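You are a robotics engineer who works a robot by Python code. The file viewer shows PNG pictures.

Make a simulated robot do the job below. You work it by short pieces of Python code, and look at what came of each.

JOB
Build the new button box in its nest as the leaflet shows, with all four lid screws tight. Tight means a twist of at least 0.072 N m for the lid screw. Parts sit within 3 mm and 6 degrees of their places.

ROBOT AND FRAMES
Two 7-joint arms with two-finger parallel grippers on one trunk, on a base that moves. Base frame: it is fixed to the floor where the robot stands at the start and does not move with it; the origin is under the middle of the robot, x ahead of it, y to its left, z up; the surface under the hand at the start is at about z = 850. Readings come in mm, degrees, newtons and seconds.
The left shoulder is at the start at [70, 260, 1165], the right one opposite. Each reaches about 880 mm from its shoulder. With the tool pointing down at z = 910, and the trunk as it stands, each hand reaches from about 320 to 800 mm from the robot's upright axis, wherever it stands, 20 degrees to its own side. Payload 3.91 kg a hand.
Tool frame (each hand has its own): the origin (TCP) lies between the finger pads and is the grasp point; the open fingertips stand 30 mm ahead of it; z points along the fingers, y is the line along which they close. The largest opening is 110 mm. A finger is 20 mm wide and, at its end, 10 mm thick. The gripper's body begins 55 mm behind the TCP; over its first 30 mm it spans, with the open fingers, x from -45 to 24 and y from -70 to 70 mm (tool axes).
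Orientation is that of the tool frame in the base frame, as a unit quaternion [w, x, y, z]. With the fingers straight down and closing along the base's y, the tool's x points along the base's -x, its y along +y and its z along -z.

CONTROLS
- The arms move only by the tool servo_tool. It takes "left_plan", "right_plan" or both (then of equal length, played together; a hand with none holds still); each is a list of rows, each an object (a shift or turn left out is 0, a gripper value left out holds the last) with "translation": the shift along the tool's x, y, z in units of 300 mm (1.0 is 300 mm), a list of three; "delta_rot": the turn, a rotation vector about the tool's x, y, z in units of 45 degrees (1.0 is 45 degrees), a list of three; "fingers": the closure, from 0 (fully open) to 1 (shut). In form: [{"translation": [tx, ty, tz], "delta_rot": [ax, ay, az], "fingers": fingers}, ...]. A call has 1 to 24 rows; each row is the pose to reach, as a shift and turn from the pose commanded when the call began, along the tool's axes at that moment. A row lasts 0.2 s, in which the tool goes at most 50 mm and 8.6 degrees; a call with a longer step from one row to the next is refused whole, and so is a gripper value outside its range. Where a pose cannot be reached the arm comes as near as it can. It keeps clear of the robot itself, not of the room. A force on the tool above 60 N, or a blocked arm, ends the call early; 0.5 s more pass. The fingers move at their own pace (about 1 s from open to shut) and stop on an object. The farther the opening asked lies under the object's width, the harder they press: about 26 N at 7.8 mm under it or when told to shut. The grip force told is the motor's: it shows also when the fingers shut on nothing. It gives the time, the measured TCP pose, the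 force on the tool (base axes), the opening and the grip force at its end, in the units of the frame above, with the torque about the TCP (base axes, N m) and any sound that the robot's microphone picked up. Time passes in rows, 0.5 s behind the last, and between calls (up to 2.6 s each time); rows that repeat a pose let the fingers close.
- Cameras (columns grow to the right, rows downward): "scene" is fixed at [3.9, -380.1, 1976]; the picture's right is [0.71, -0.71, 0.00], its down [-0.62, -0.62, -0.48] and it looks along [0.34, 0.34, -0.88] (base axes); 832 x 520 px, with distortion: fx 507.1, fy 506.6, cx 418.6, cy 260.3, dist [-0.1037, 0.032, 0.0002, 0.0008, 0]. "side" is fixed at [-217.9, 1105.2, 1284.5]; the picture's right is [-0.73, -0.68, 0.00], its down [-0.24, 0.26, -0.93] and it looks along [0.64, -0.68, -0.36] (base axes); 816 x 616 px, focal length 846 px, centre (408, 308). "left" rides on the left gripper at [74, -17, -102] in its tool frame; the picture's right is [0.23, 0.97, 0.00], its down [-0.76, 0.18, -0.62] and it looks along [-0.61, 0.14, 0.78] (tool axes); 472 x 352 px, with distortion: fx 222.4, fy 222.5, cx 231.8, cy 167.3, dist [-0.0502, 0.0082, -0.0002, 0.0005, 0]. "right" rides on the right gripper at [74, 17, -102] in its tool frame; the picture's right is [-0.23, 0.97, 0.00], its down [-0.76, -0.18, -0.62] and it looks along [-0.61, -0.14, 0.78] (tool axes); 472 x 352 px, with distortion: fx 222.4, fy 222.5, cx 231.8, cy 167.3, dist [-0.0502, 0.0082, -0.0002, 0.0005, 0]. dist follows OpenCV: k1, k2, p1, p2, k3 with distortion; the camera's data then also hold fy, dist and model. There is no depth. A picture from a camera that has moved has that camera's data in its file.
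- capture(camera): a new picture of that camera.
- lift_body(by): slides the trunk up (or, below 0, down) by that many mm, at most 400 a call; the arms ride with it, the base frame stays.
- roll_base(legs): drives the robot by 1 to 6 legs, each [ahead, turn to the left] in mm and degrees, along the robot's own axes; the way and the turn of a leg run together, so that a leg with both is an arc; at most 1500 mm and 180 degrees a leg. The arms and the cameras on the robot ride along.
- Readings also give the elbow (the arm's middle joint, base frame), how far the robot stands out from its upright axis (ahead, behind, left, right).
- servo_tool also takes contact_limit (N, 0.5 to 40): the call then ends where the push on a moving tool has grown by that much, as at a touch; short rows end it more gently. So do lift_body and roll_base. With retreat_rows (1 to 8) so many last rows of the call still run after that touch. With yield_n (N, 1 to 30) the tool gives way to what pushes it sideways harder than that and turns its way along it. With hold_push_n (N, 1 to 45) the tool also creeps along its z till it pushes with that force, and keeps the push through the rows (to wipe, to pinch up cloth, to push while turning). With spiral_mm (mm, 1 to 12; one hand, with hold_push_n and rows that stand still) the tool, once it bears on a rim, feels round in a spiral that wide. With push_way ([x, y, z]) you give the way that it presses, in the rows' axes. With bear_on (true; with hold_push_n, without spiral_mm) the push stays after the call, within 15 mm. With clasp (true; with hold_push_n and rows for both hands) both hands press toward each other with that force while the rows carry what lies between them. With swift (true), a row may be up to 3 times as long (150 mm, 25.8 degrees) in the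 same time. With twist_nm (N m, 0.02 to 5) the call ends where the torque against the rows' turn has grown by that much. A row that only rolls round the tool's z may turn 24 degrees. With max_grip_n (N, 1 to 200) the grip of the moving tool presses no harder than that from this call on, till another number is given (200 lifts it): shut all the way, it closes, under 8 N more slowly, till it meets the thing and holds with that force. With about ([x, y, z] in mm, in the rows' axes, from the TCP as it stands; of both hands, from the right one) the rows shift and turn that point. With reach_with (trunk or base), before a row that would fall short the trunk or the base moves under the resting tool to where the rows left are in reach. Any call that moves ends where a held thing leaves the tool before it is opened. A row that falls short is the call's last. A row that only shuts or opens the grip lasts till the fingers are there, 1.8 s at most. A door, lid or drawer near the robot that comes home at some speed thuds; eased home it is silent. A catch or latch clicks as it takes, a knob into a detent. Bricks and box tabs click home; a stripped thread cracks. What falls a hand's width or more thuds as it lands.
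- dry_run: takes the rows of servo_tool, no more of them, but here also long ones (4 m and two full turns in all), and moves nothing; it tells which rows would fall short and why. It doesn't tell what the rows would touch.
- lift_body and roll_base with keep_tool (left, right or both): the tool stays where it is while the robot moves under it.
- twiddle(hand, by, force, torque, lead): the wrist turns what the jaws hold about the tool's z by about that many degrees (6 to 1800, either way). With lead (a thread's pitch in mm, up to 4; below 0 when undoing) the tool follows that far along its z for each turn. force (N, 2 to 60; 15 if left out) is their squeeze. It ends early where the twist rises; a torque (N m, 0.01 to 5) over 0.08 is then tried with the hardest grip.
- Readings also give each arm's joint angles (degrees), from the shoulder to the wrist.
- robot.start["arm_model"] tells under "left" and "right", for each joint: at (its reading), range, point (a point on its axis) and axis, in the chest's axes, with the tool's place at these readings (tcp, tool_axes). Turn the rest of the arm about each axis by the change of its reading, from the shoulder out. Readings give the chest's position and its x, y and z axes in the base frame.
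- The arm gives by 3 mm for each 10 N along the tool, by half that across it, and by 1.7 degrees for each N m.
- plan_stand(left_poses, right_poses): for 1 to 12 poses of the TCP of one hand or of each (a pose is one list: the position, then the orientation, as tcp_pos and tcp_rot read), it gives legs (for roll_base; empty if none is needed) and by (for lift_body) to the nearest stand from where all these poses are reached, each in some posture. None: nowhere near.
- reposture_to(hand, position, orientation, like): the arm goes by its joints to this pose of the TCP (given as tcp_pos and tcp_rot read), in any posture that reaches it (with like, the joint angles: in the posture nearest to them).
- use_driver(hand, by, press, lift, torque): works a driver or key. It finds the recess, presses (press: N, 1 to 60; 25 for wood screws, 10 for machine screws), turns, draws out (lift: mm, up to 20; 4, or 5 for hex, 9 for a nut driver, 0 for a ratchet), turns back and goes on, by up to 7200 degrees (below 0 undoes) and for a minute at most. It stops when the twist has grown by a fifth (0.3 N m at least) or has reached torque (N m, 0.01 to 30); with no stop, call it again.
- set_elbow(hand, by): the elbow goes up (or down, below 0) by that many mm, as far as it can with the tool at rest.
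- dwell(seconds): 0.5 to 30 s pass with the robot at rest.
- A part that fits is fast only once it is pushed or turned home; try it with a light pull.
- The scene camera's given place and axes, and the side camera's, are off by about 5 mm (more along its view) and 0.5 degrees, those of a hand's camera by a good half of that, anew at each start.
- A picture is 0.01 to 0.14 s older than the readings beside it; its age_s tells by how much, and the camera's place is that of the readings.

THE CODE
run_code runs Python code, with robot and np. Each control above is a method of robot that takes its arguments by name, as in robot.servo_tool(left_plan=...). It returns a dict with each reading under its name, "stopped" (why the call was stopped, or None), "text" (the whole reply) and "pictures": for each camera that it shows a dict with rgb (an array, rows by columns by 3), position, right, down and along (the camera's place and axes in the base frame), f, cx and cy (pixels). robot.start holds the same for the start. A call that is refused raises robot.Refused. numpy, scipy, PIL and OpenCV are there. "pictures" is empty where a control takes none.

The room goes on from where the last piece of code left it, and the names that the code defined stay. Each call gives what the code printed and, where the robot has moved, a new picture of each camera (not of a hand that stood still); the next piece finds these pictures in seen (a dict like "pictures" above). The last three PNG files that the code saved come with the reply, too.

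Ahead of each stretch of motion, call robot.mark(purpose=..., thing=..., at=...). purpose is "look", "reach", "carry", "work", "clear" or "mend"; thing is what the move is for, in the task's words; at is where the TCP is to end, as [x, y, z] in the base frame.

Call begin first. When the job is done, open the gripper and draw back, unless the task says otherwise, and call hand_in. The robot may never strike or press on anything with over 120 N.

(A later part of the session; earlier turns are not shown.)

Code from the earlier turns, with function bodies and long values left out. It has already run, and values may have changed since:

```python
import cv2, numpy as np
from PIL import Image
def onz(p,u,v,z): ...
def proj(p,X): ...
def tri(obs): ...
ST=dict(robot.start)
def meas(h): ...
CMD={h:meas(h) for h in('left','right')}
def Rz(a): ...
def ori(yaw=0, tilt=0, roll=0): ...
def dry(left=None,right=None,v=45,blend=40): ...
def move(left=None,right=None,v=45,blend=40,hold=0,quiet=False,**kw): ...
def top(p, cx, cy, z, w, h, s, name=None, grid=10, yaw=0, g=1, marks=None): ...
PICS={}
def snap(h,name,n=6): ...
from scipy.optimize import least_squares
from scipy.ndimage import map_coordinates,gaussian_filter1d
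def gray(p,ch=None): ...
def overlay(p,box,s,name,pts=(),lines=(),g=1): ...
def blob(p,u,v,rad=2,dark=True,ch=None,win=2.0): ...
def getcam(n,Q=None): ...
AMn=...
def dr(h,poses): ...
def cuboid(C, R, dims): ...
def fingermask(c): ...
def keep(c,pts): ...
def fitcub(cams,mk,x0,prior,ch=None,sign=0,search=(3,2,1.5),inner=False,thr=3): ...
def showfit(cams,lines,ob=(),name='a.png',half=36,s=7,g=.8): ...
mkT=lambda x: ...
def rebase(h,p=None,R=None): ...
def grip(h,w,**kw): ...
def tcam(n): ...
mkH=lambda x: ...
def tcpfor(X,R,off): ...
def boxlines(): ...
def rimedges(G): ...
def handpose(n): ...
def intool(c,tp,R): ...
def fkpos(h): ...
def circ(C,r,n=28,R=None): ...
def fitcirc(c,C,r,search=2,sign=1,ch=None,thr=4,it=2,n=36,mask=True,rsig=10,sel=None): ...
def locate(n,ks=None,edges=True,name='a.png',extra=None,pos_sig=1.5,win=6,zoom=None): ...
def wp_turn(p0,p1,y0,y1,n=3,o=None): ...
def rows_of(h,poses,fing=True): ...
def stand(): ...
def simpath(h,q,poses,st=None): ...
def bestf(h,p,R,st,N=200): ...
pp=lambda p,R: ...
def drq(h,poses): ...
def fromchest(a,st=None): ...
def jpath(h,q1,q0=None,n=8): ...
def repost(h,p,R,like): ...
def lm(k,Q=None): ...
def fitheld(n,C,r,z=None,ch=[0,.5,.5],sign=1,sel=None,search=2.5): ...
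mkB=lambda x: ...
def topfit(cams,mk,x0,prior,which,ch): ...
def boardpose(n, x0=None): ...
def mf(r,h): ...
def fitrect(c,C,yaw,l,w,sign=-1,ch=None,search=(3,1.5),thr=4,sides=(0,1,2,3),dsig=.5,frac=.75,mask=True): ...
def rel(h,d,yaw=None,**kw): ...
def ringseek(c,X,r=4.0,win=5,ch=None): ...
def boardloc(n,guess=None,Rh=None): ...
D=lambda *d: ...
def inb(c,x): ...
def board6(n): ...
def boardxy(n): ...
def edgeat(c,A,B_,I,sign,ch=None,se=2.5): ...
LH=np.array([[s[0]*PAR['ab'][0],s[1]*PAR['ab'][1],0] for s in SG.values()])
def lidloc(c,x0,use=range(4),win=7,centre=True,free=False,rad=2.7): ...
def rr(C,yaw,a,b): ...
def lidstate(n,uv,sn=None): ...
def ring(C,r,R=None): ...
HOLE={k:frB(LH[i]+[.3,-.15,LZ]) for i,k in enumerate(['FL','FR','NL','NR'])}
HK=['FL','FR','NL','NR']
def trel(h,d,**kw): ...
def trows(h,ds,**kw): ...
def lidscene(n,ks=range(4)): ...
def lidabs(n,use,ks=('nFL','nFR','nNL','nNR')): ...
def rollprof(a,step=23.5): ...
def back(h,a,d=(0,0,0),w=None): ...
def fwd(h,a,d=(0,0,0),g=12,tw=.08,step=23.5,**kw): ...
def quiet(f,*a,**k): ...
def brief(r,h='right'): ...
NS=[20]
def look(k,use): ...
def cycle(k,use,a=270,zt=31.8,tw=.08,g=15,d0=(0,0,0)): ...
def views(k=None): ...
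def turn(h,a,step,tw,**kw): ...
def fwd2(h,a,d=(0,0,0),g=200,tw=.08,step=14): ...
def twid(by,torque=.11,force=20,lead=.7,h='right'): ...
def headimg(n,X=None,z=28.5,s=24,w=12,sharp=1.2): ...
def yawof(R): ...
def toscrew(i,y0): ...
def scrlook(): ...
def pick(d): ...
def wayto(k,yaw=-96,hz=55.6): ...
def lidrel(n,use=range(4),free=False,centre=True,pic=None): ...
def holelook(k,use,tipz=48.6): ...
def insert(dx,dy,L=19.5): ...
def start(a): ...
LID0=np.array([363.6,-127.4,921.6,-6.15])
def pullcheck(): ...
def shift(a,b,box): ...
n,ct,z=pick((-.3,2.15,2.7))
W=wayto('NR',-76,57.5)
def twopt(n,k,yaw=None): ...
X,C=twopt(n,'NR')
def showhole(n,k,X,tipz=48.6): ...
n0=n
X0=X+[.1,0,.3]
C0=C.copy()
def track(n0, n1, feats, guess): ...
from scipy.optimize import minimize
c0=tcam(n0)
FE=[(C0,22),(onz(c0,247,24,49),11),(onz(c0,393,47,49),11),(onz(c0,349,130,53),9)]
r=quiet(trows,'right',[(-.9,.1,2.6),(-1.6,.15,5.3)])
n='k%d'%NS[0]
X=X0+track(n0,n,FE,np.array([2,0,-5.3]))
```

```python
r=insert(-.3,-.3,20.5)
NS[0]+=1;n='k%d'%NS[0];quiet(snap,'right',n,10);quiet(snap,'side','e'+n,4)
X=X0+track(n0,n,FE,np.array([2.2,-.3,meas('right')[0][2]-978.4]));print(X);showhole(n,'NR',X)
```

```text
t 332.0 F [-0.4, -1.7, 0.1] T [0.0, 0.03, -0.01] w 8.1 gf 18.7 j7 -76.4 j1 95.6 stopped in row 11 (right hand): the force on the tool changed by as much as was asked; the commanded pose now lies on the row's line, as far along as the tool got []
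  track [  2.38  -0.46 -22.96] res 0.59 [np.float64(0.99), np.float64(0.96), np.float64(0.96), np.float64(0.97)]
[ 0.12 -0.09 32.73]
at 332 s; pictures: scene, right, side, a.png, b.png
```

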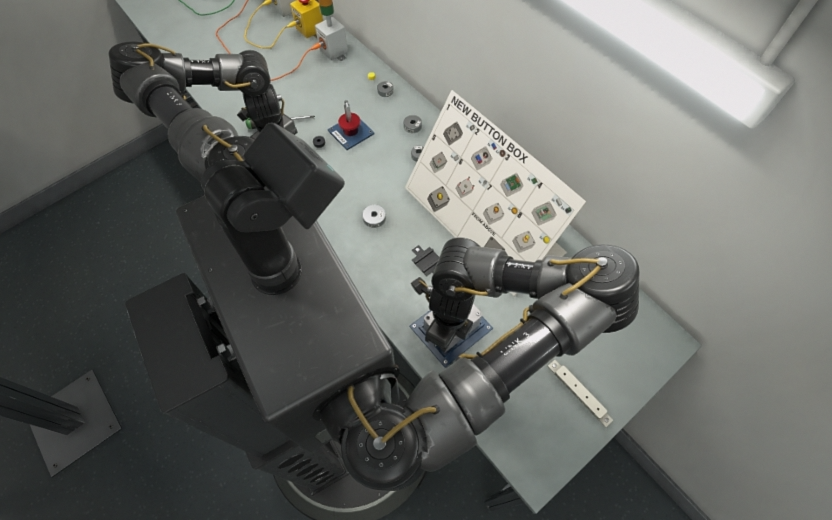

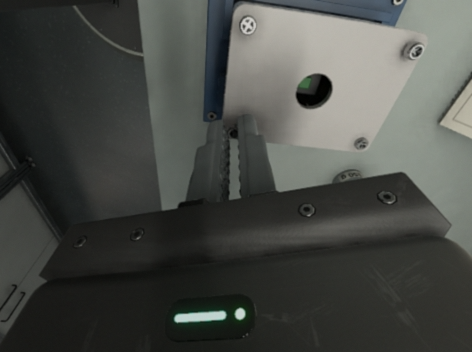

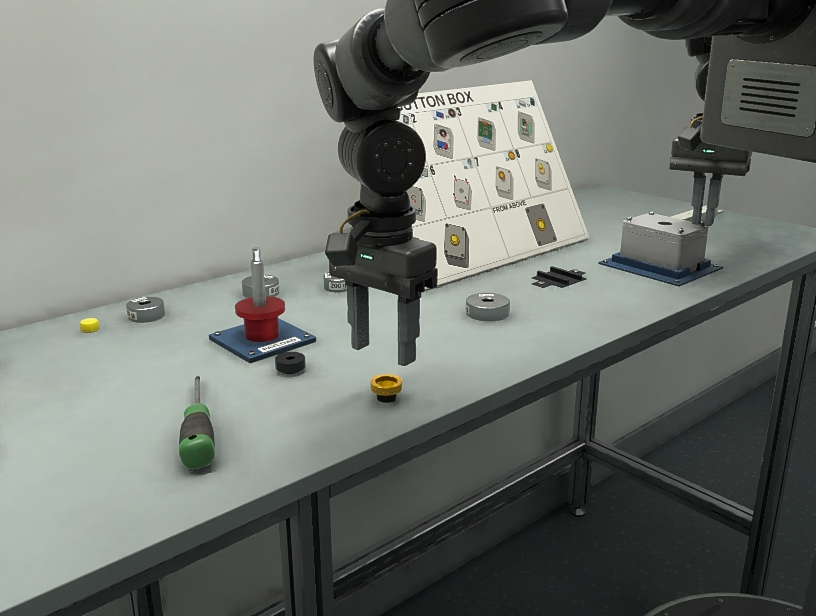

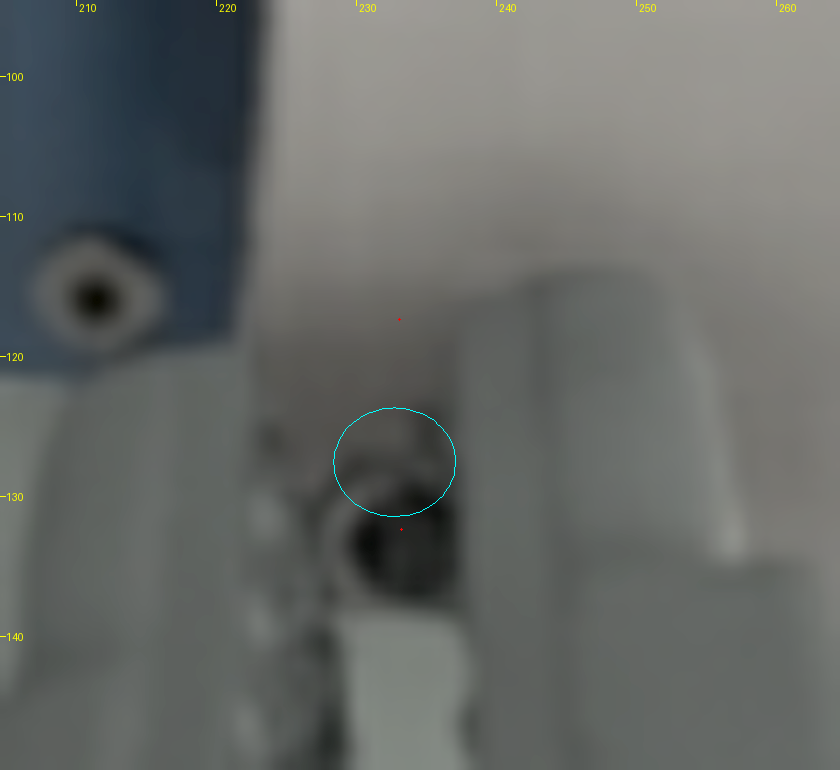

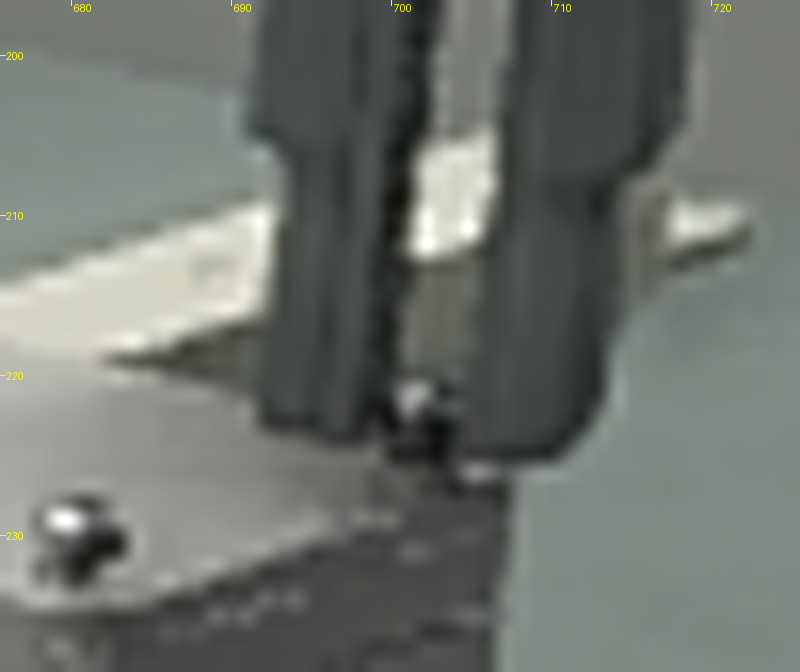

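```python
z0=fkpos('right')[2]
r=start(228);print(fkpos('right')[2]-z0,meas('right')[0])
if not r['stopped']:
    quiet(snap,'right','kq',6);r=pullcheck();quiet(snap,'right','kp',6)
```

```text
t 334.9 F [-0.3, -1.8, 3.8] T [-0.02, 0.01, 0.03] w 8.1 gf 18.6 j7 151.8 j1 94.5  []
-1.0118802893072143 [ 313.9 -155.   954.8]
  t 335.5 F [0.3, 0.5, -1.3] T [0.0, 0.05, -0.04] w 8.1 gf 19.1 j7 151.7 j1 94.6  []
at 336 s; pictures: scene, right, side
```

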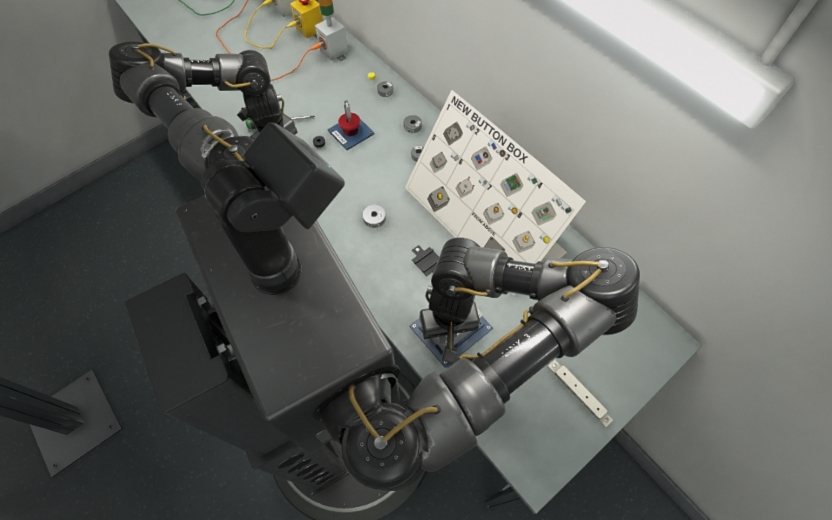

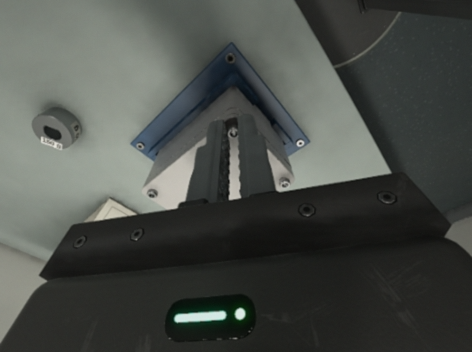

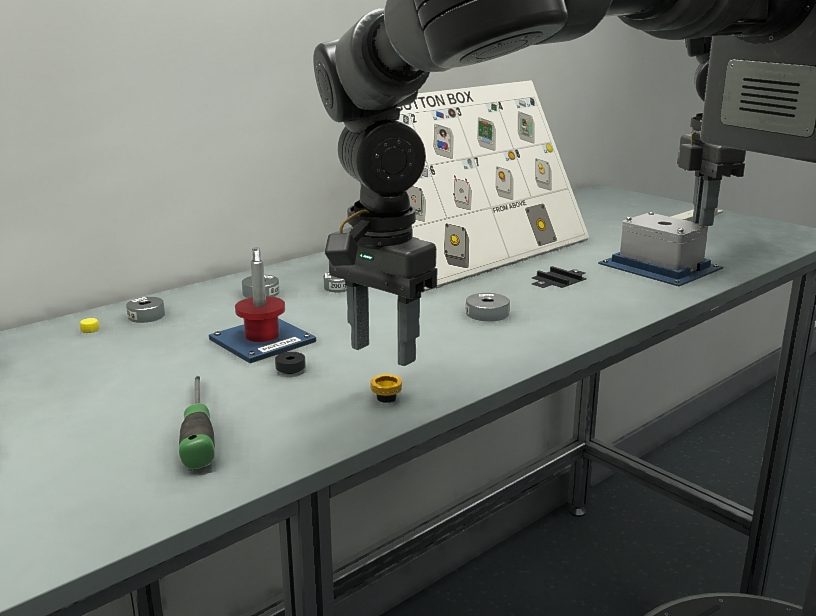

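```python
print('FR',shift('kq','kp',(143,185,161,201)),'NL',shift('kq','kp',(278,175,293,190)),'nest',shift('kq','kp',(220,48,240,68)),shift('kq','kp',(132,138,148,154)))
robot.mark(purpose='clear',thing='lid screw',at=(CMD['right'][0]+[0,0,30]).tolist())
r=quiet(grip,'right',24);brief(r)
quiet(snap,'side','eD',16);e=getcam('eD');s=getcam('sd1')
overlay(e,(165,365,230,480),8,'a.png',g=.8)
a=overlay(getcam('sc1'),(240,105,325,140),12,None,g=.8);Image.fromarray(a).save('b.png')
for n in ('l1','l2','L0','c0','c1','c2','c3','o0','ld0'):
    c=getcam(n);X=np.array([450,705,865.]);d=(X-c['position'])@c['along'];print(n,PICS[n].get('hand'),proj(c,X)[0].round(),d.round())
```

```text
FR [-0.24 -0.33] NL [-0.22  0.2 ] nest [-0.19 -0.53] [-0.09 -0.4 ]
  t 336.1 F [0.4, -0.1, -0.4] T [0.0, 0.0, 0.0] w 24.2 gf 0.0 j7 151.7 j1 94.7  ['right_mean force: [-0.16, -0.36, -0.49]']
l1 left [333. 131.] 406.0
l2 left [458.  26.] 300.0
L0 left [333. 131.] 408.0
c0 left [207. 181.] 273.0
c1 left [201. 226.] 219.0
c2 left [199. 242.] 205.0
c3 left [-89895. -19633.] 95.0
o0 left [ 689. -429.] 76.0
ld0 left [-2552. 28325.] -43.0
at 336 s; pictures: scene, right, side, a.png, b.png
```

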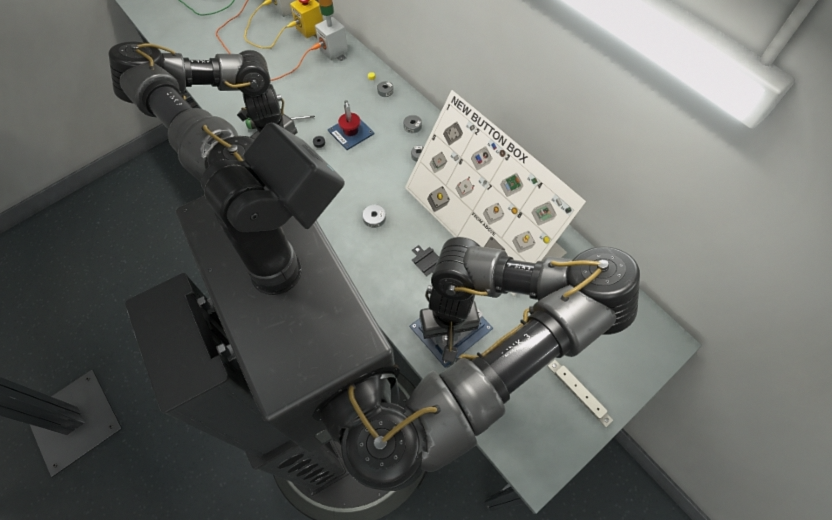

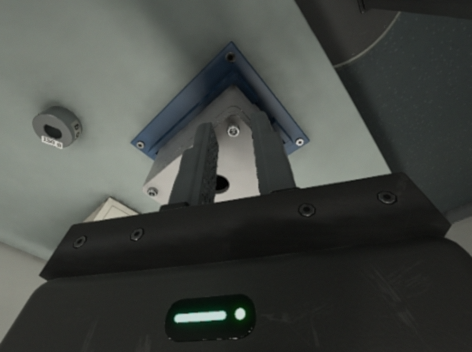

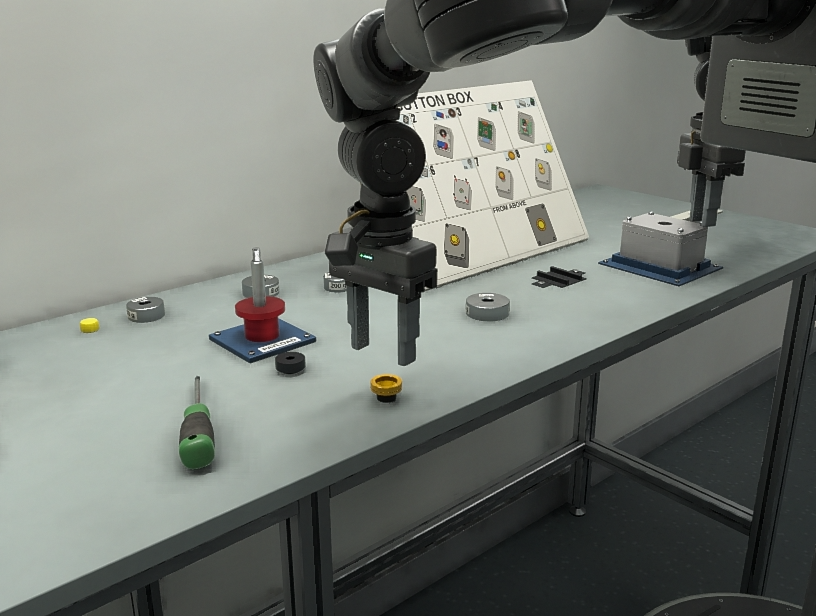

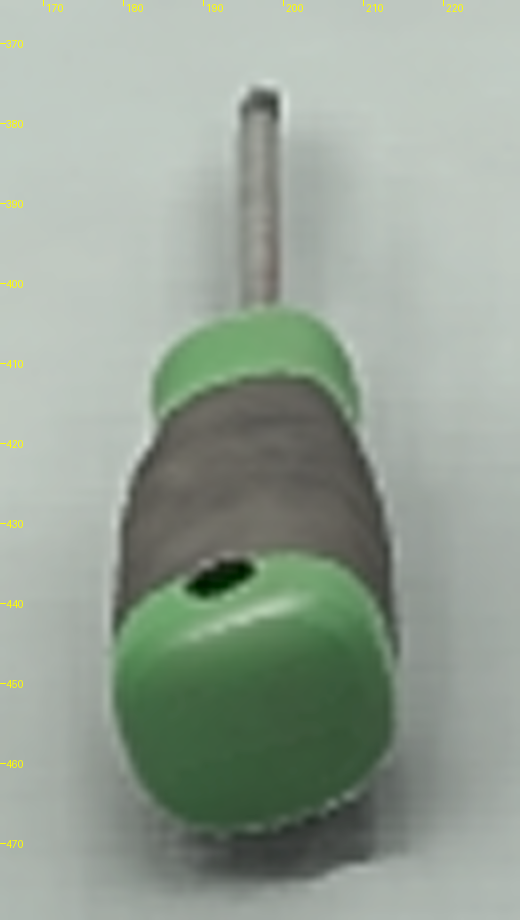

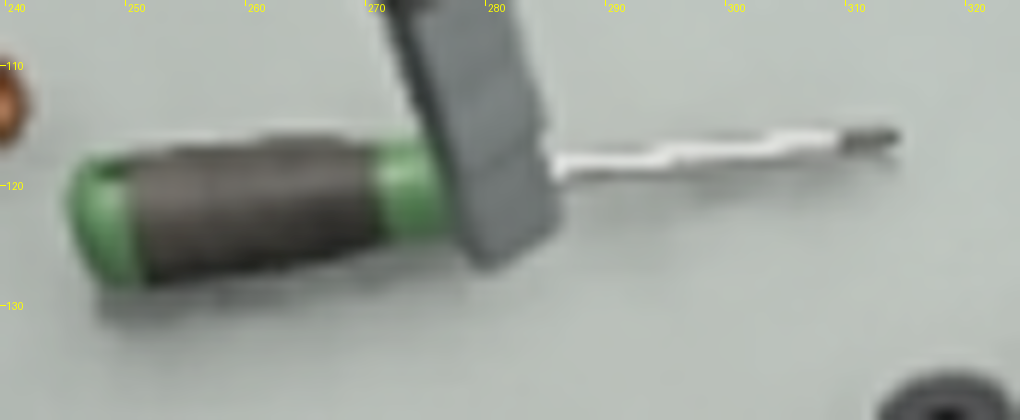

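```python
sc=getcam('sc1')
print('tip',tri([(sc,314.5,116),(e,197.3,376.3)]))
print('butt',tri([(sc,245.8,123.2),(e,196,455)]))
ims=[top(getcam(n),480,680,865,70,230,4,None,20,-37.5,.8) for n in ('sc1','sd1','sk34','l1','c0')]
Image.fromarray(np.hstack(ims)).save('a.png')
overlay(getcam('l1'),(290,90,400,190),8,'b.png',g=.8);0
```

```text
tip (array([563.85, 617.75, 852.04]), [0.04, 0.04])
butt (array([396.34, 732.46, 866.06]), [0.01, 0.01])
at 336 s; pictures: a.png, b.png
```

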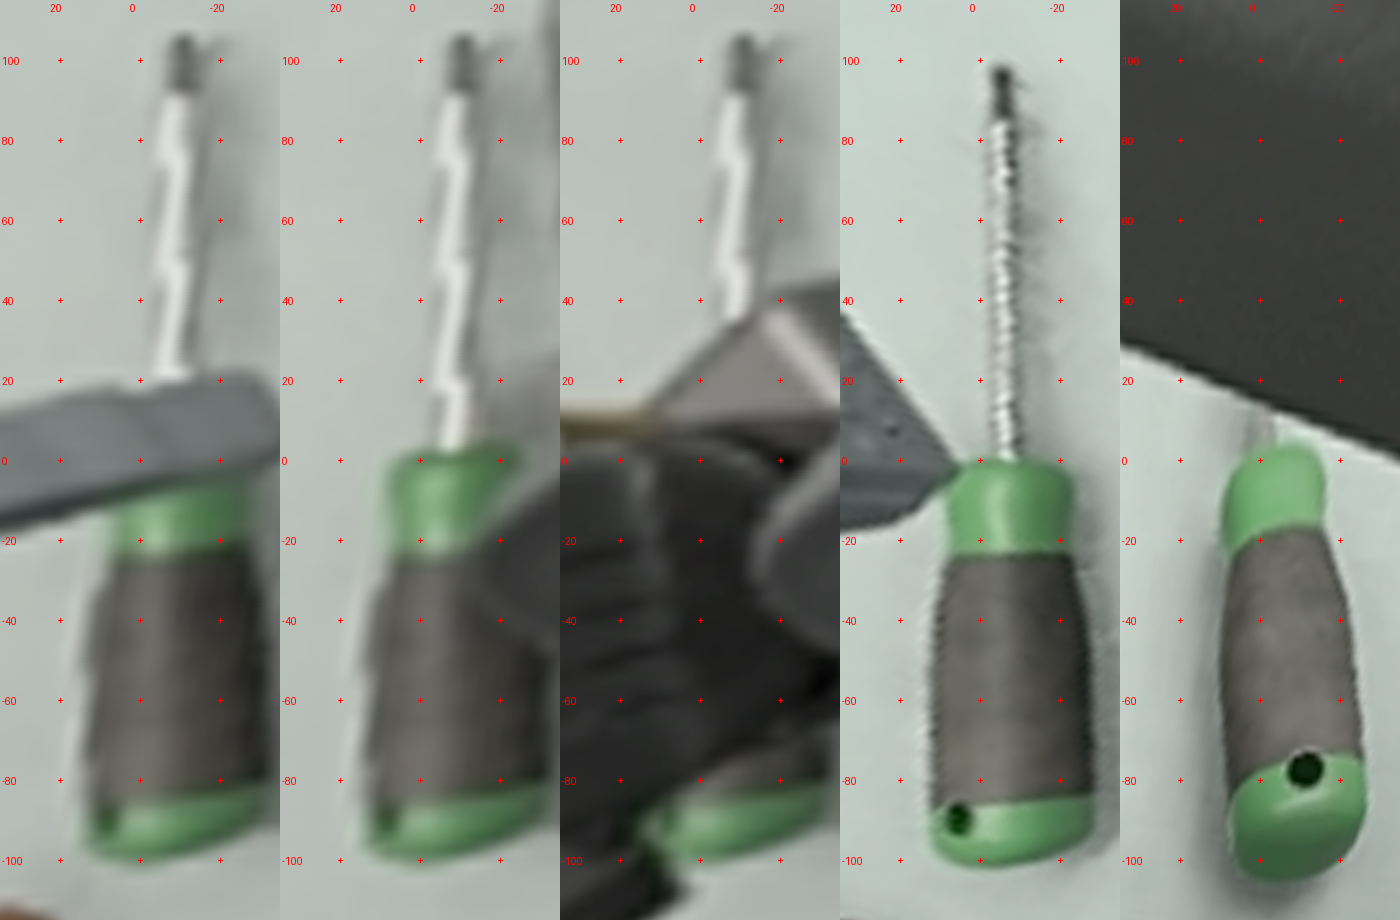

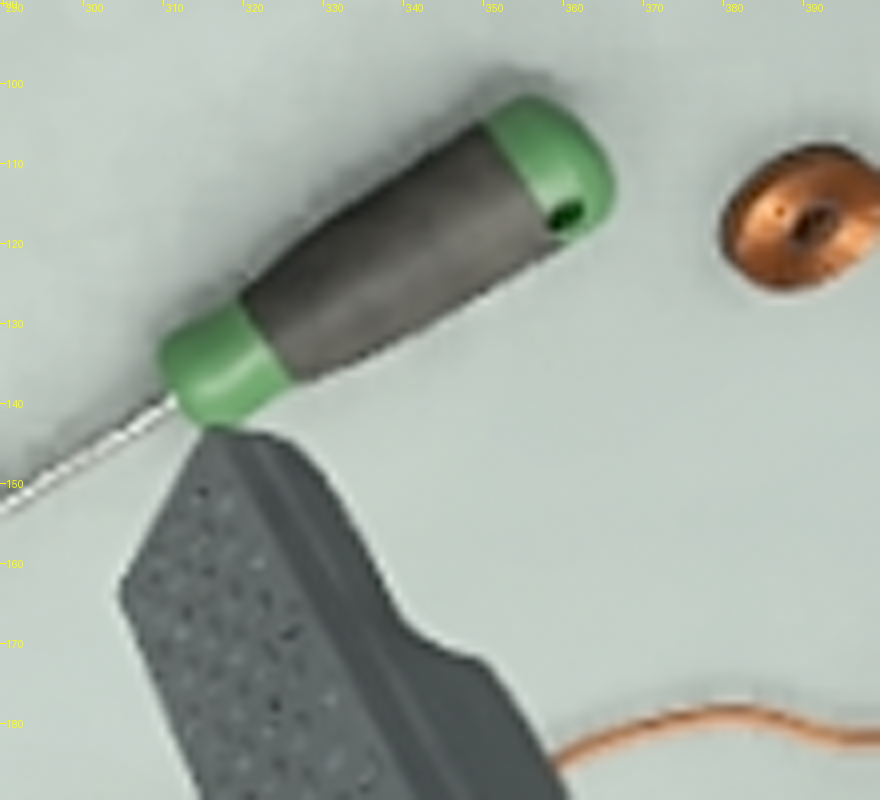

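```python
l1=getcam('l1');c0_=getcam('c0');s1_=getcam('sd1');print(l1['position'],c0_['position'])
def fromtop(c,u,v):
    X=np.array([480,680,865.])+Rz(-37.5).apply([115-v/4,35-(u%280)/4,0]);return (c,*proj(c,X)[0])
for nm,obs in dict(tip=[fromtop(sc,183,36),fromtop(l1,1002,66),(e,197.3,376)],
                   dark=[fromtop(sc,178,96),fromtop(l1,1002,120),(e,197.2,380)],
                   hole=[fromtop(sc,106,822),fromtop(l1,958,819),fromtop(c0_,1305,769),(e,192.3,436.8)],
                   front=[fromtop(s1_,455,452),fromtop(l1,1007,459),(e,196.7,414)]).items():
    print(nm,tri(obs),[tri([obs[i],obs[j]])[0].round(1).tolist() for i in range(len(obs)) for j in range(i)])
```

```text
[ 297.95  479.42 1225.22] [ 347.54  860.36 1068.14]
tip (array([563.29, 618.81, 852.86]), [0.97, 1.37, 0.66]) [[565.9, 621.6, 848.8], [563.6, 617.9, 852.6], [562.0, 619.4, 854.0]]
dark (array([551.05, 626.95, 854.76]), [0.71, 0.99, 0.51]) [[553.0, 629.2, 851.6], [551.3, 626.3, 854.6], [550.1, 627.4, 855.6]]
hole (array([407.63, 727.91, 879.26]), [0.7, 0.67, 0.28, 0.4]) [[409.4, 731.9, 874.9], [407.9, 727.7, 878.9], [407.3, 728.4, 879.7], [408.0, 727.4, 879.0], [407.2, 728.1, 879.7], [407.4, 727.7, 879.1]]
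front (array([478.57, 677.48, 858.41]), [0.53, 0.79, 1.32]) [[479.0, 677.8, 858.8], [478.3, 677.3, 858.2], [478.5, 677.4, 858.2]]
at 336 s; pictures: none, as the robot has not moved
```

```python
print({h:[j['range'] for j in robot.start['arm_model'][h]['joints']] if 'joints' in robot.start['arm_model'][h] else list(robot.start['arm_model'][h].keys()) for h in('left','right')})
p,R=CMD['right']
for k in HK:
    H=HOLE[k]+[0,0,175]
    print(k,drq('right',[(p+[0,0,30],R)]+[(H,ori(y)) for y in(-300,-260,-220,-180,-140,-100,-60,-20)]))
    simpath('right',ST['right_joint angles'],[(H,ori(y)) for y in(-300,-180)])
```

```text
{'left': ['at', 'range', 'point', 'axis', 'slides', 'tcp', 'tool_axes'], 'right': ['at', 'range', 'point', 'axis', 'slides', 'tcp', 'tool_axes']}
FL every row is in reach
   [ 413. -101. 1097.] [112.  -1. -99. 116. -72.  16. 133.] clear [26.]
   [ 413. -101. 1097.] [ 118.   -2. -105.  117.  -63.   18.   14.] clear [23.]
FR every row is in reach
   [ 406. -163. 1097.] [ 113.    9. -101.  123.  -72.   15.  130.] clear [43.]
   [ 406. -163. 1097.] [ 116.    8. -105.  123.  -67.   16.   11.] clear [41.]
NL every row is in reach
   [ 321.  -91. 1097.] [114.  -4. -93. 134. -69.  14. 155.] clear [19.]
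   [ 321.  -91. 1097.] [114.  -4. -93. 134. -70.  14.  35.] clear [19.]
NR every row is in reach
   [ 314. -153. 1097.] [ 134.   -1. -119.  141.  -39.    9.  150.] clear [18.]
   [ 314. -153. 1097.] [ 134.   -1. -118.  141.  -40.    9.   30.] clear [18.]
at 336 s; pictures: scene, side
```

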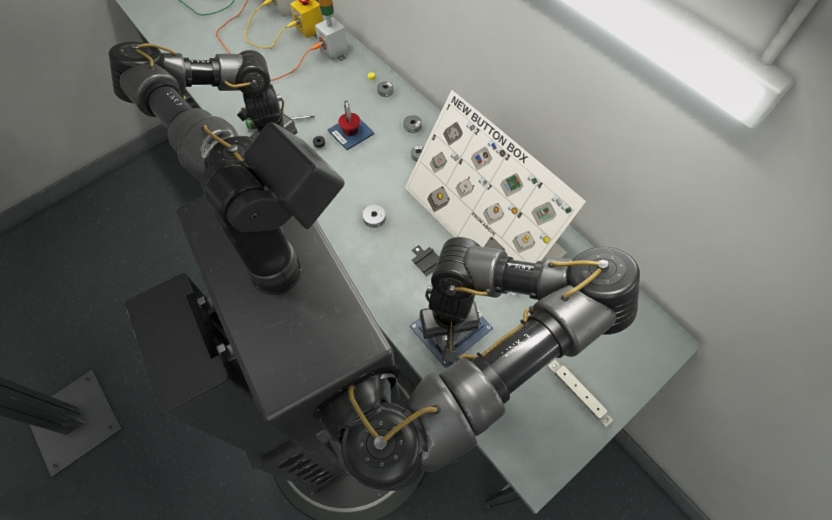

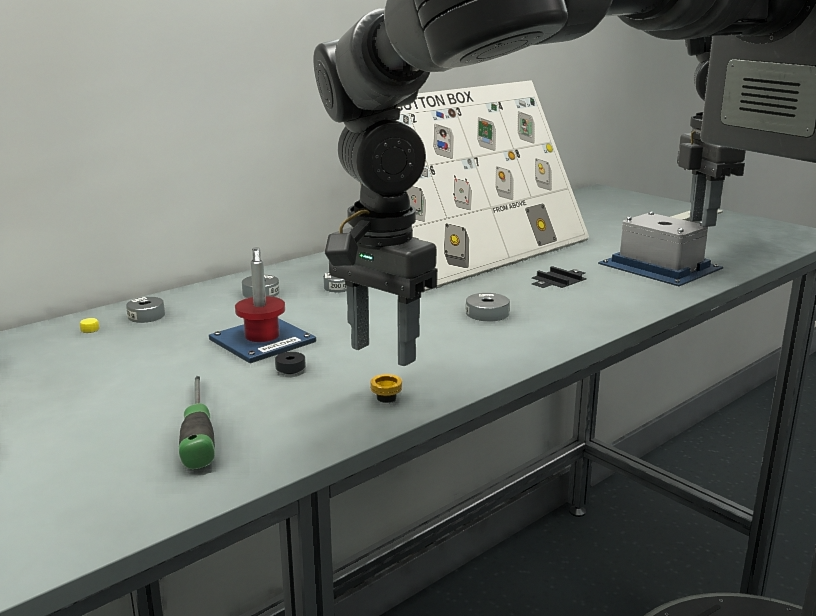

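```python
BUTT=np.array([398,732,865.5]);TIPD=np.array([563.3,618.8,854.]);DD=(TIPD-BUTT)/np.linalg.norm(TIPD-BUTT);DAZ=np.degrees(np.arctan2(DD[1],DD[0]));DEL=np.degrees(np.arcsin(-DD[2]));print(DAZ,DEL)
SL,SR=86,32;ZL=22
RG=ori(DAZ-180,DEL);PG=BUTT+DD*SL-RG.apply([0,0,ZL]);print(PG,RG.apply([1,0,0]),DD)
def hov(P,az,el):
    Rl=ori(az-180,el);d=Rl.apply([1,0,0]);Rr=ori(az,90-el);return (np.array(P)-Rl.apply([0,0,ZL]),Rl),(np.array(P)-d*(SL-SR),Rr),d
print(AMn['left']['rg'].T)
for P,az,el in (([440,30,1020],84,45),([450,60,1010],84,35),([440,0,1030],84,55)):
    (pl,Rl),(pr,Rr),d=hov(P,az,el);print('==',P,az,el,Rr.apply([0,0,1]),d)
    simpath('left',ST['left_joint angles'],[([420,600,945],ori(-150)),(PG+[0,0,50],RG),(PG,RG),(PG+[0,0,70],RG),([450,400,980],ori(-160,15)),(pl,Rl),(pl-Rl.apply([0,0,60]),Rl)])
    simpath('right',ST['right_joint angles'],[(p+[0,0,30],R),(pr-d*80,Rr),(pr,Rr),(HOLE['FL']+[0,0,190],ori(-230))])
```

```text
-34.4039472594382 3.28522049553118
[469.88 682.78 882.54] [ 0.82 -0.56 -0.06] [ 0.82 -0.56 -0.06]
[[ -66.  -23. -147.    2.  -84. -115. -172.]
 [ 170.  147.  147.  144.   84.  115.  172.]]
== [440, 30, 1020] 84 45 [ 0.07  0.7  -0.71] [ 0.07  0.7  -0.71]
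   [420 600 945] [  82.  105. -101.   99.  -72.   -1.  -52.] clear [137.]
   [470. 683. 933.] [  75.   93.  -98.   68.  -71.    7. -133.] clear [139.]
   [470. 683. 883.] [  70.   89. -105.   66.  -60.   11. -130.] clear [138.]
   [470. 683. 953.] [  78.   94.  -95.   69.  -76.    5. -135.] clear [139.]
   [450 400 980] [-38. 105.  14. 120. -68.  13. -20.] clear [134.]
   [ 442.   45. 1036.] [-63. 137.  27. 139.   1.  -9.  76.] clear [100.]
   [ 446.   88. 1078.] [-50. 129.  22. 141.  -5.   1.  77.] clear [111.]
   [ 314. -155.  987.] [  99.    1. -109.  138.  -70.   -7.  154.] clear [33.]
   [ 430.  -64. 1115.] [ 92.  23. -88. 124. -46.   0.  94.] clear [69.]
   [ 436.   -8. 1058.] [ 86.  13. -92. 117. -44.  -7.  90.] clear [54.]
   [ 413. -101. 1112.] [ 116.   -1. -100.  116.  -70.   19.   63.] clear [25.]
== [450, 60, 1010] 84 35 [ 0.09  0.81 -0.57] [ 0.09  0.81 -0.57]
   [420 600 945] [  82.  105. -101.   99.  -72.   -1.  -52.] clear [137.]
   [470. 683. 933.] [  75.   93.  -98.   68.  -71.    7. -133.] clear [139.]
   [470. 683. 883.] [  70.   89. -105.   66.  -60.   11. -130.] clear [138.]
   [470. 683. 953.] [  78.   94.  -95.   69.  -76.    5. -135.] clear [139.]
   [450 400 980] [-38. 105.  14. 120. -68.  13. -20.] clear [134.]
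   [ 451.   73. 1028.] [-63. 134.  37. 138. -18.  -8.  83.] clear [103.]
   [ 455.  107. 1077.] [-50. 127.  34. 141. -24.   2.  84.] clear [113.]
   [ 314. -155.  987.] [  99.    1. -109.  138.  -70.   -7.  154.] clear [33.]
   [ 439.  -49. 1087.] [ 82.  25. -88. 121. -37.  -2.  83.] clear [71.]
   [ 445.   16. 1041.] [ 77.  14. -91. 113. -35.  -8.  79.] clear [54.]
   [ 413. -101. 1112.] [115.  -1. -99. 116. -70.  19.  63.] clear [25.]
== [440, 0, 1030] 84 55 [ 0.06  0.57 -0.82] [ 0.06  0.57 -0.82]
   [420 600 945] [  82.  105. -101.   99.  -72.   -1.  -52.] clear [137.]
   [470. 683. 933.] [  75.   93.  -98.   68.  -71.    7. -133.] clear [139.]
   [470. 683. 883.] [  70.   89. -105.   66.  -60.   11. -130.] clear [138.]
   [470. 683. 953.] [  78.   94.  -95.   69.  -76.    5. -135.] clear [139.]
   [450 400 980] [-38. 105.  14. 120. -68.  13. -20.] clear [134.]
  fail toward [ 441.88   17.92 1042.62] 25 25 [-63. 143.  15. 136.  21.  -3.  68.]
   [ 314. -155.  987.] [  99.    1. -109.  138.  -70.   -7.  154.] clear [33.]
   [ 432.  -76. 1140.] [102.  19. -89. 122. -53.   7. 101.] clear [62.]
   [ 437.  -31. 1074.] [ 94.  11. -94. 117. -51.  -2.  98.] clear [51.]
   [ 413. -101. 1112.] [ 116.   -1. -100.  116.  -69.   19.   64.] clear [25.]
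at 336 s; pictures: none, as the robot has not moved
```

```python
for P,az,el in (([440,30,1020],84,45),([450,60,1010],84,35),([450,60,1000],84,25),([450,40,1010],95,35)):
    (pl,Rl),(pr,Rr),d=hov(P,az,el);print('==',P,az,el)
    q=simpath('left',[95,40,-115,136,-72,-13,50],[([465,150,975],ori(-130,10)),(pl,Rl),(pl-Rl.apply([0,0,60]),Rl),(pl+[0,170,20],Rl)])
    simpath('right',ST['right_joint angles'],[(pr-d*80,Rr),(pr,Rr)])
    print(drq('left',[([420,600,945],ori(-150)),(PG+[0,0,50],RG),(PG,RG),(PG+[0,0,50],RG),([450,500,940],ori(-190,3)),([460,300,955],ori(-155,5)),([465,150,985],ori(-120,15)),(pl,Rl)]))
```

```text
== [440, 30, 1020] 84 45
   [465 150 975] [  97.   48. -112.  133.  -66.   -2.   56.] clear [104.]
   [ 442.   45. 1036.] [  86.   58. -102.  139.  -36.   -8.   80.] clear [116.]
   [ 446.   88. 1078.] [ 124.   58. -144.  141.  -17.    1.   79.] clear [118.]
   [ 442.  215. 1056.] [ 134.   89. -144.  136.  -45.   19.   59.] clear [138.]
   [ 430.  -64. 1115.] [ 93.  23. -89. 124. -45.   0.  94.] clear [69.]
   [ 436.   -8. 1058.] [ 86.  13. -93. 117. -43.  -7.  90.] clear [54.]
every row is in reach
== [450, 60, 1010] 84 35
   [465 150 975] [  97.   48. -112.  133.  -66.   -2.   56.] clear [104.]
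   [ 451.   73. 1028.] [  92.   56. -103.  139.  -46.   -6.   86.] clear [115.]
   [ 455.  107. 1077.] [ 120.   59. -129.  141.  -36.    3.   86.] clear [119.]
   [ 451.  243. 1048.] [ 130.   86. -136.  136.  -54.   16.   60.] clear [138.]
   [ 439.  -49. 1087.] [ 82.  25. -89. 121. -37.  -2.  83.] clear [71.]
   [ 445.   16. 1041.] [ 77.  14. -92. 113. -34.  -8.  79.] clear [54.]
every row is in reach
== [450, 60, 1000] 84 25
   [465 150 975] [  97.   48. -112.  133.  -66.   -2.   56.] clear [104.]
   [ 451.   69. 1020.] [  96.   48. -105.  139.  -55.   -8.   96.] clear [104.]
  fail toward [ 453.62   94.46 1074.32] 4 4 [ 120.   46. -130.  141.  -38.   -2.   96.]
   [ 437.  -61. 1057.] [ 72.  30. -89. 119. -27.   1.  70.] clear [78.]
   [ 445.   11. 1023.] [ 68.  19. -91. 112. -25.  -5.  68.] clear [60.]
every row is in reach
== [450, 40, 1010] 95 35
   [465 150 975] [  97.   48. -112.  133.  -66.   -2.   56.] clear [104.]
  fail toward [ 448.9    52.57 1028.02] 12 12 [ 112.   45. -135.  141.  -26.  -17.   94.]
   [ 460.  -69. 1087.] [ 85.  25. -91. 111. -38.  16.  72.] clear [72.]
   [ 454.   -4. 1041.] [ 80.  16. -93. 107. -35.   8.  70.] clear [57.]
every row is in reach
at 336 s; pictures: scene, side
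```

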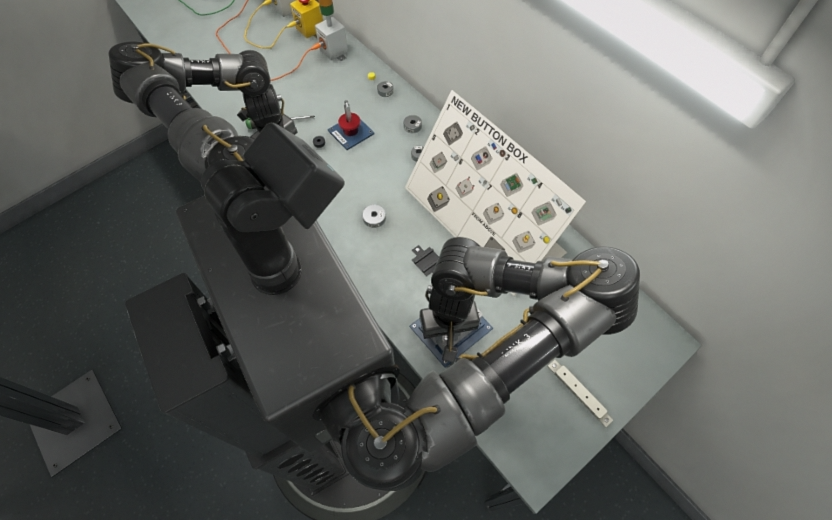

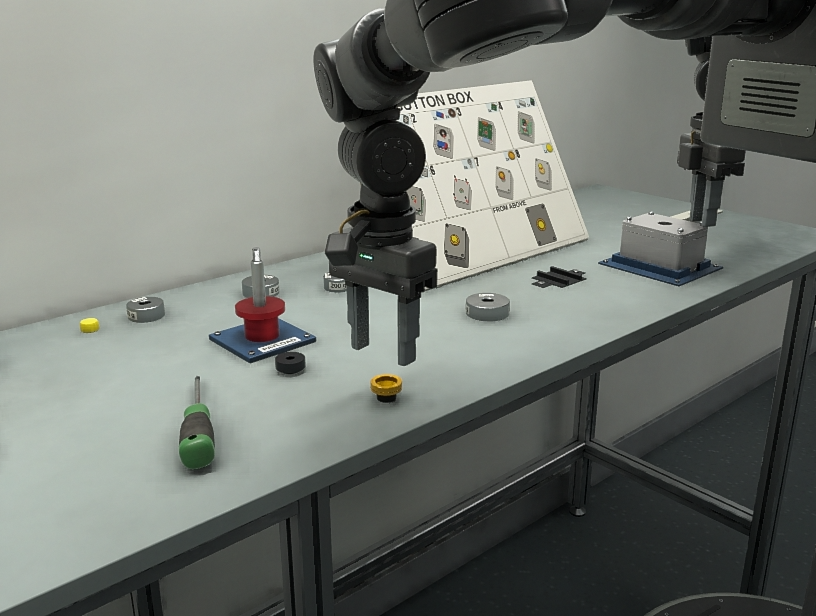

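```python
(pl,Rl),(pr,Rr),d=hov([480,10,985],72,40)
q=simpath('left',[95,40,-115,136,-72,-13,50],[([470,150,965],ori(-135,12)),(pl,Rl),(pl-Rl.apply([0,0,45]),Rl),([480,230,1000],ori(-120,20))])
simpath('right',ST['right_joint angles'],[(pr-d*110,Rr),(pr,Rr),(HOLE['FL']+[0,0,190],ori(-250))])
print(pl,pr,pr-d*110)
WL=[([425,605,948],ori(-150),52),(PG-RG.apply([0,0,48]),RG,52)]
WR=[(p+[0,0,45],R,30),(pr-d*110,Rr,48)]
dry(left=WL,right=WR)
```

```text
[470 150 965] [  95.   48. -112.  129.  -65.   -1.   48.] clear [105.]
   [ 484.   23. 1002.] [  86.   49. -101.  123.  -42.    4.   68.] clear [105.]
   [ 493.   51. 1036.] [  90.   54. -100.  125.  -45.   10.   69.] clear [111.]
   [ 480  230 1000] [  98.   69. -108.  128.  -66.   11.   43.] clear [127.]
   [ 441. -109. 1090.] [ 87.  32. -90. 128. -40. -10.  94.] clear [83.]
   [ 467.  -29. 1020.] [ 78.  19. -94. 116. -36. -17.  86.] clear [61.]
   [ 413. -101. 1112.] [114.  -0. -98. 116. -72.  18.  83.] clear [26.]
[ 484.37   23.45 1001.85] [ 467.22  -29.34 1019.71] [ 441.18 -109.48 1090.42]
19 rows: every row is in reach
at 336 s; pictures: scene, side
```

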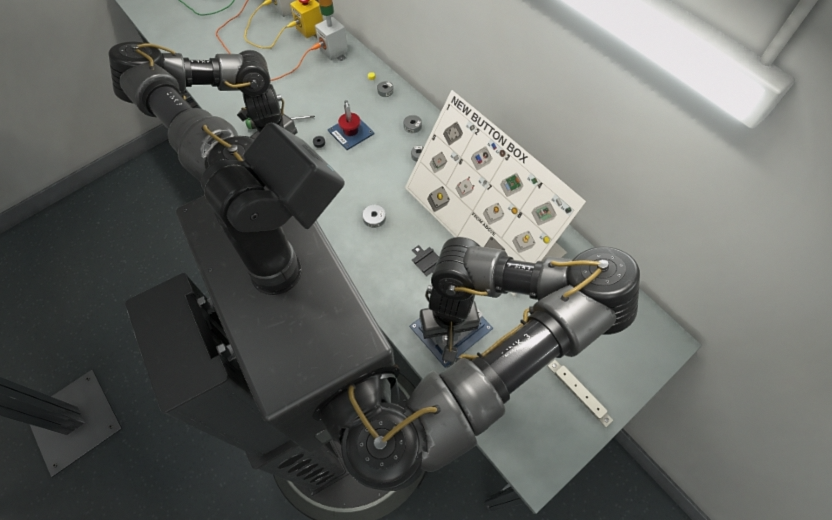

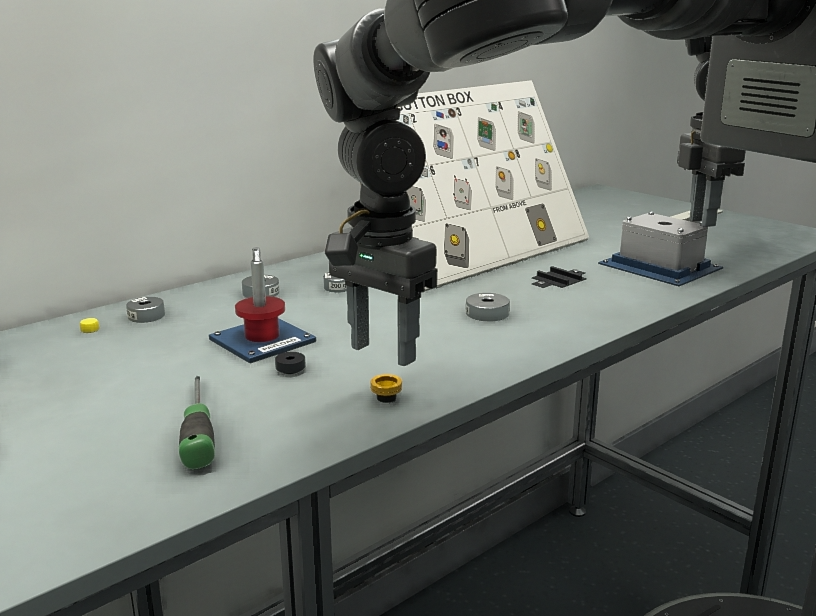

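```python
robot.mark(purpose='reach',thing='screwdriver',at=PG.tolist())
r=move(left=WL,right=WR,v=45,blend=25)
quiet(snap,'left','v0',8);quiet(snap,'side','ev0',4);quiet(snap,'scene','sv0',4)
c=getcam('v0')
overlay(c,(130,0,340,220),5,'a.png',lines=[[BUTT,TIPD]],pts=list(proj(c,[BUTT+DD*s_ for s_ in(0,77,86,100)])));0
```

```text
t 340.6 stopped: None
  left pos [476.6 681.  927.8] err [ 4.45 -0.22 -2.66] rerr [-0.32 -0.42 -0.29] F [-0.1, -0.4, 0.0] T [0.01, -0.03, -0.02] w 52.1 gf 0.0 
    J [69.9, 92.0, -94.6, 67.6, -69.2, 8.0, -133.2]
  right pos [ 440.5 -108.3 1088.7] err [-0.68  1.18 -1.72] rerr [-0.03  0.21  0.24] F [-0.4, 0.7, 0.3] T [0.01, 0.01, 0.02] w 48.3 gf 0.1 
    J [87.1, 31.9, -91.8, 128.2, -38.8, -10.0, 93.4]
  > left joints allow a turn about the tool's z of: [40.0, -300.0]
  > right joints allow a turn about the tool's z of: [80.0, -260.0]
at 341 s; pictures: scene, right, left, side, a.png
```

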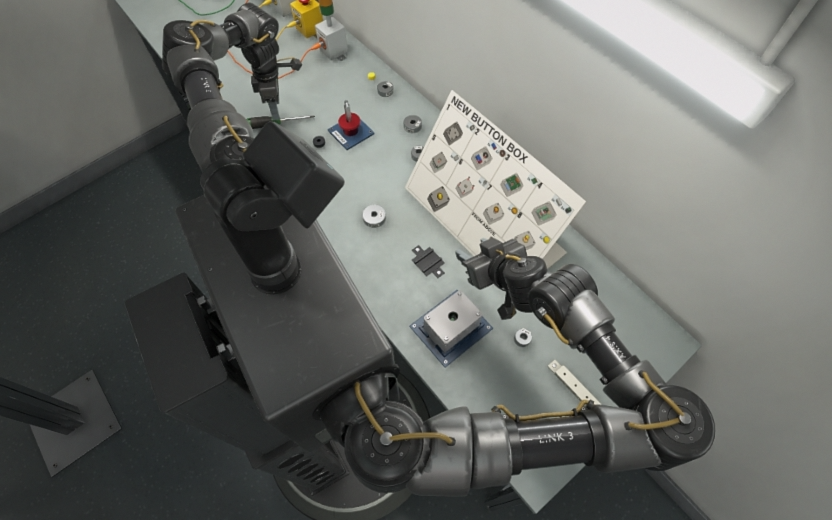

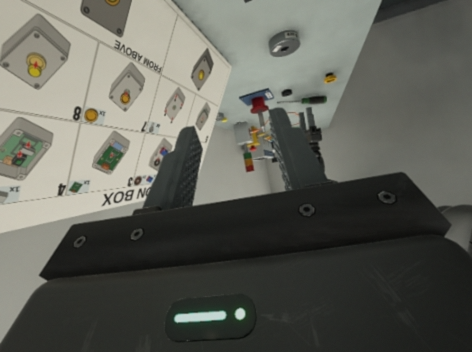

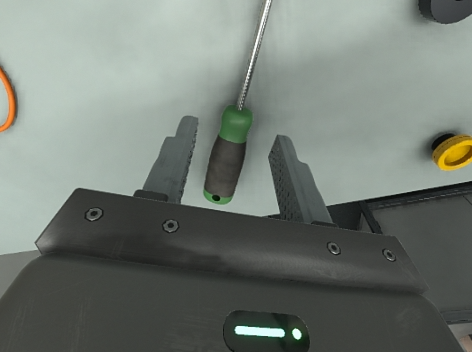

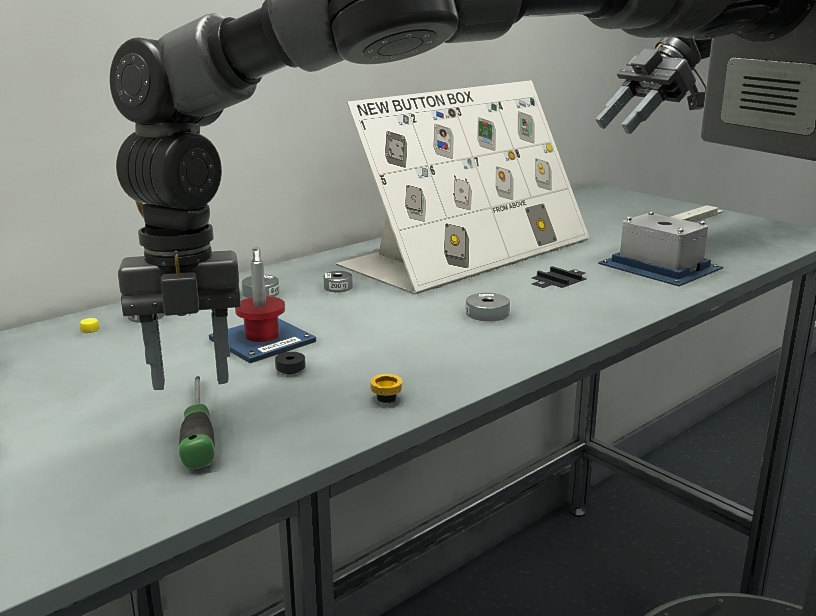

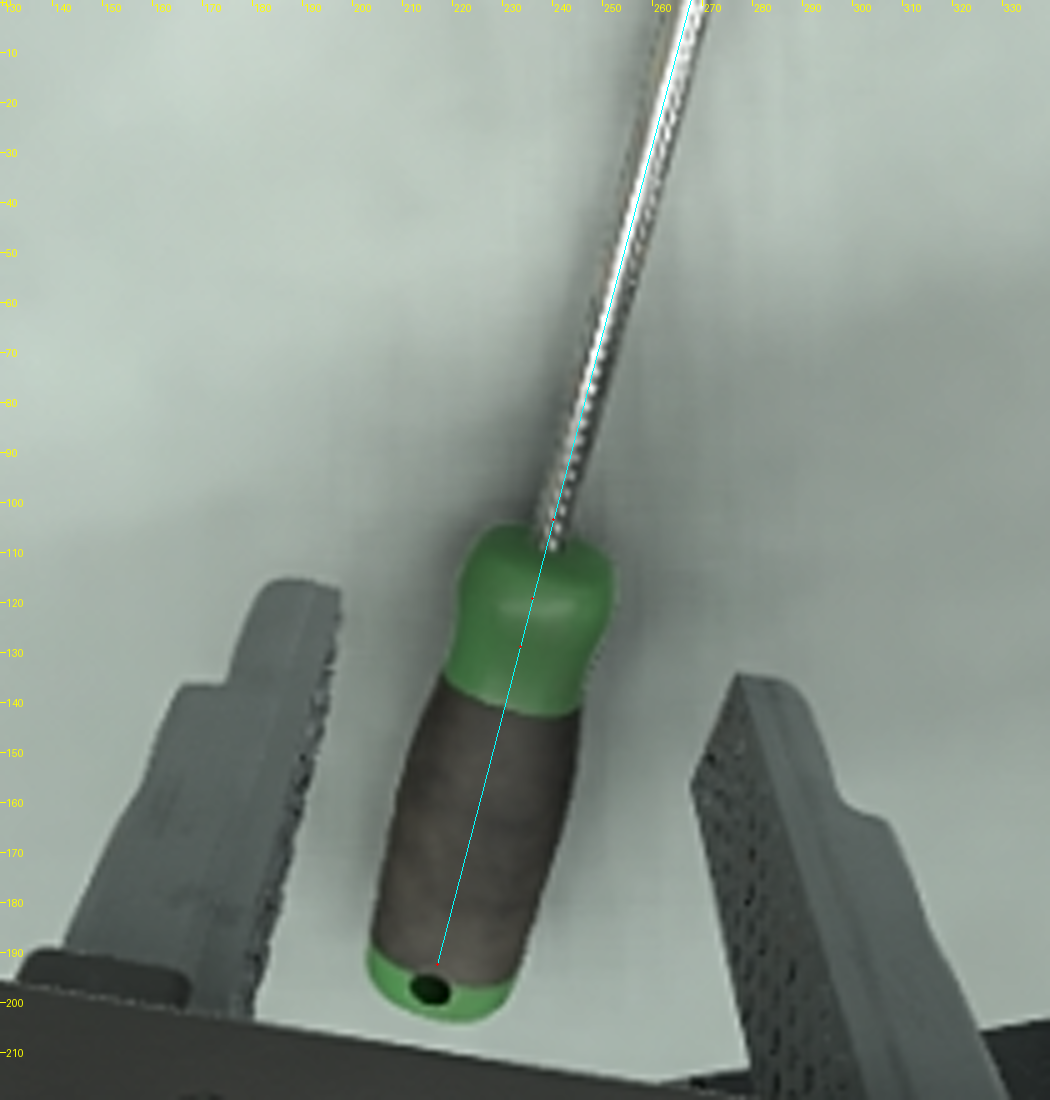

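```python
rebase('left',R=CMD['left'][1]);SL=85;ZL=23
PG=BUTT+DD*SL-RG.apply([0,0,ZL])
r=move(left=[(PG-RG.apply([0,0,25]),RG,46),(PG,RG,42)],v=14,contact_limit=8)
quiet(snap,'left','v1',6);c=getcam('v1')
overlay(c,(130,0,340,220),4,'a.png',lines=[[BUTT,TIPD]],pts=list(proj(c,[BUTT+DD*s_ for s_ in(0,77,86,100)])))
print(RG.inv().apply(BUTT+DD*SL-meas('left')[0]))
```

```text
t 343.0 stopped: None
  left pos [467.3 684.5 884.3] err [-1.8   1.19  0.71] rerr [-0.43 -0.39 -0.29] F [-1.0, 0.0, -0.1] T [0.04, -0.04, 0.01] w 41.2 gf 0.1 
    J [63.9, 89.8, -99.8, 66.4, -58.6, 11.8, -130.2]
  > left joints allow a turn about the tool's z of: [40.0, -300.0]
[ 2.2  -0.03 23.58]
at 343 s; pictures: scene, left, side, a.png
```

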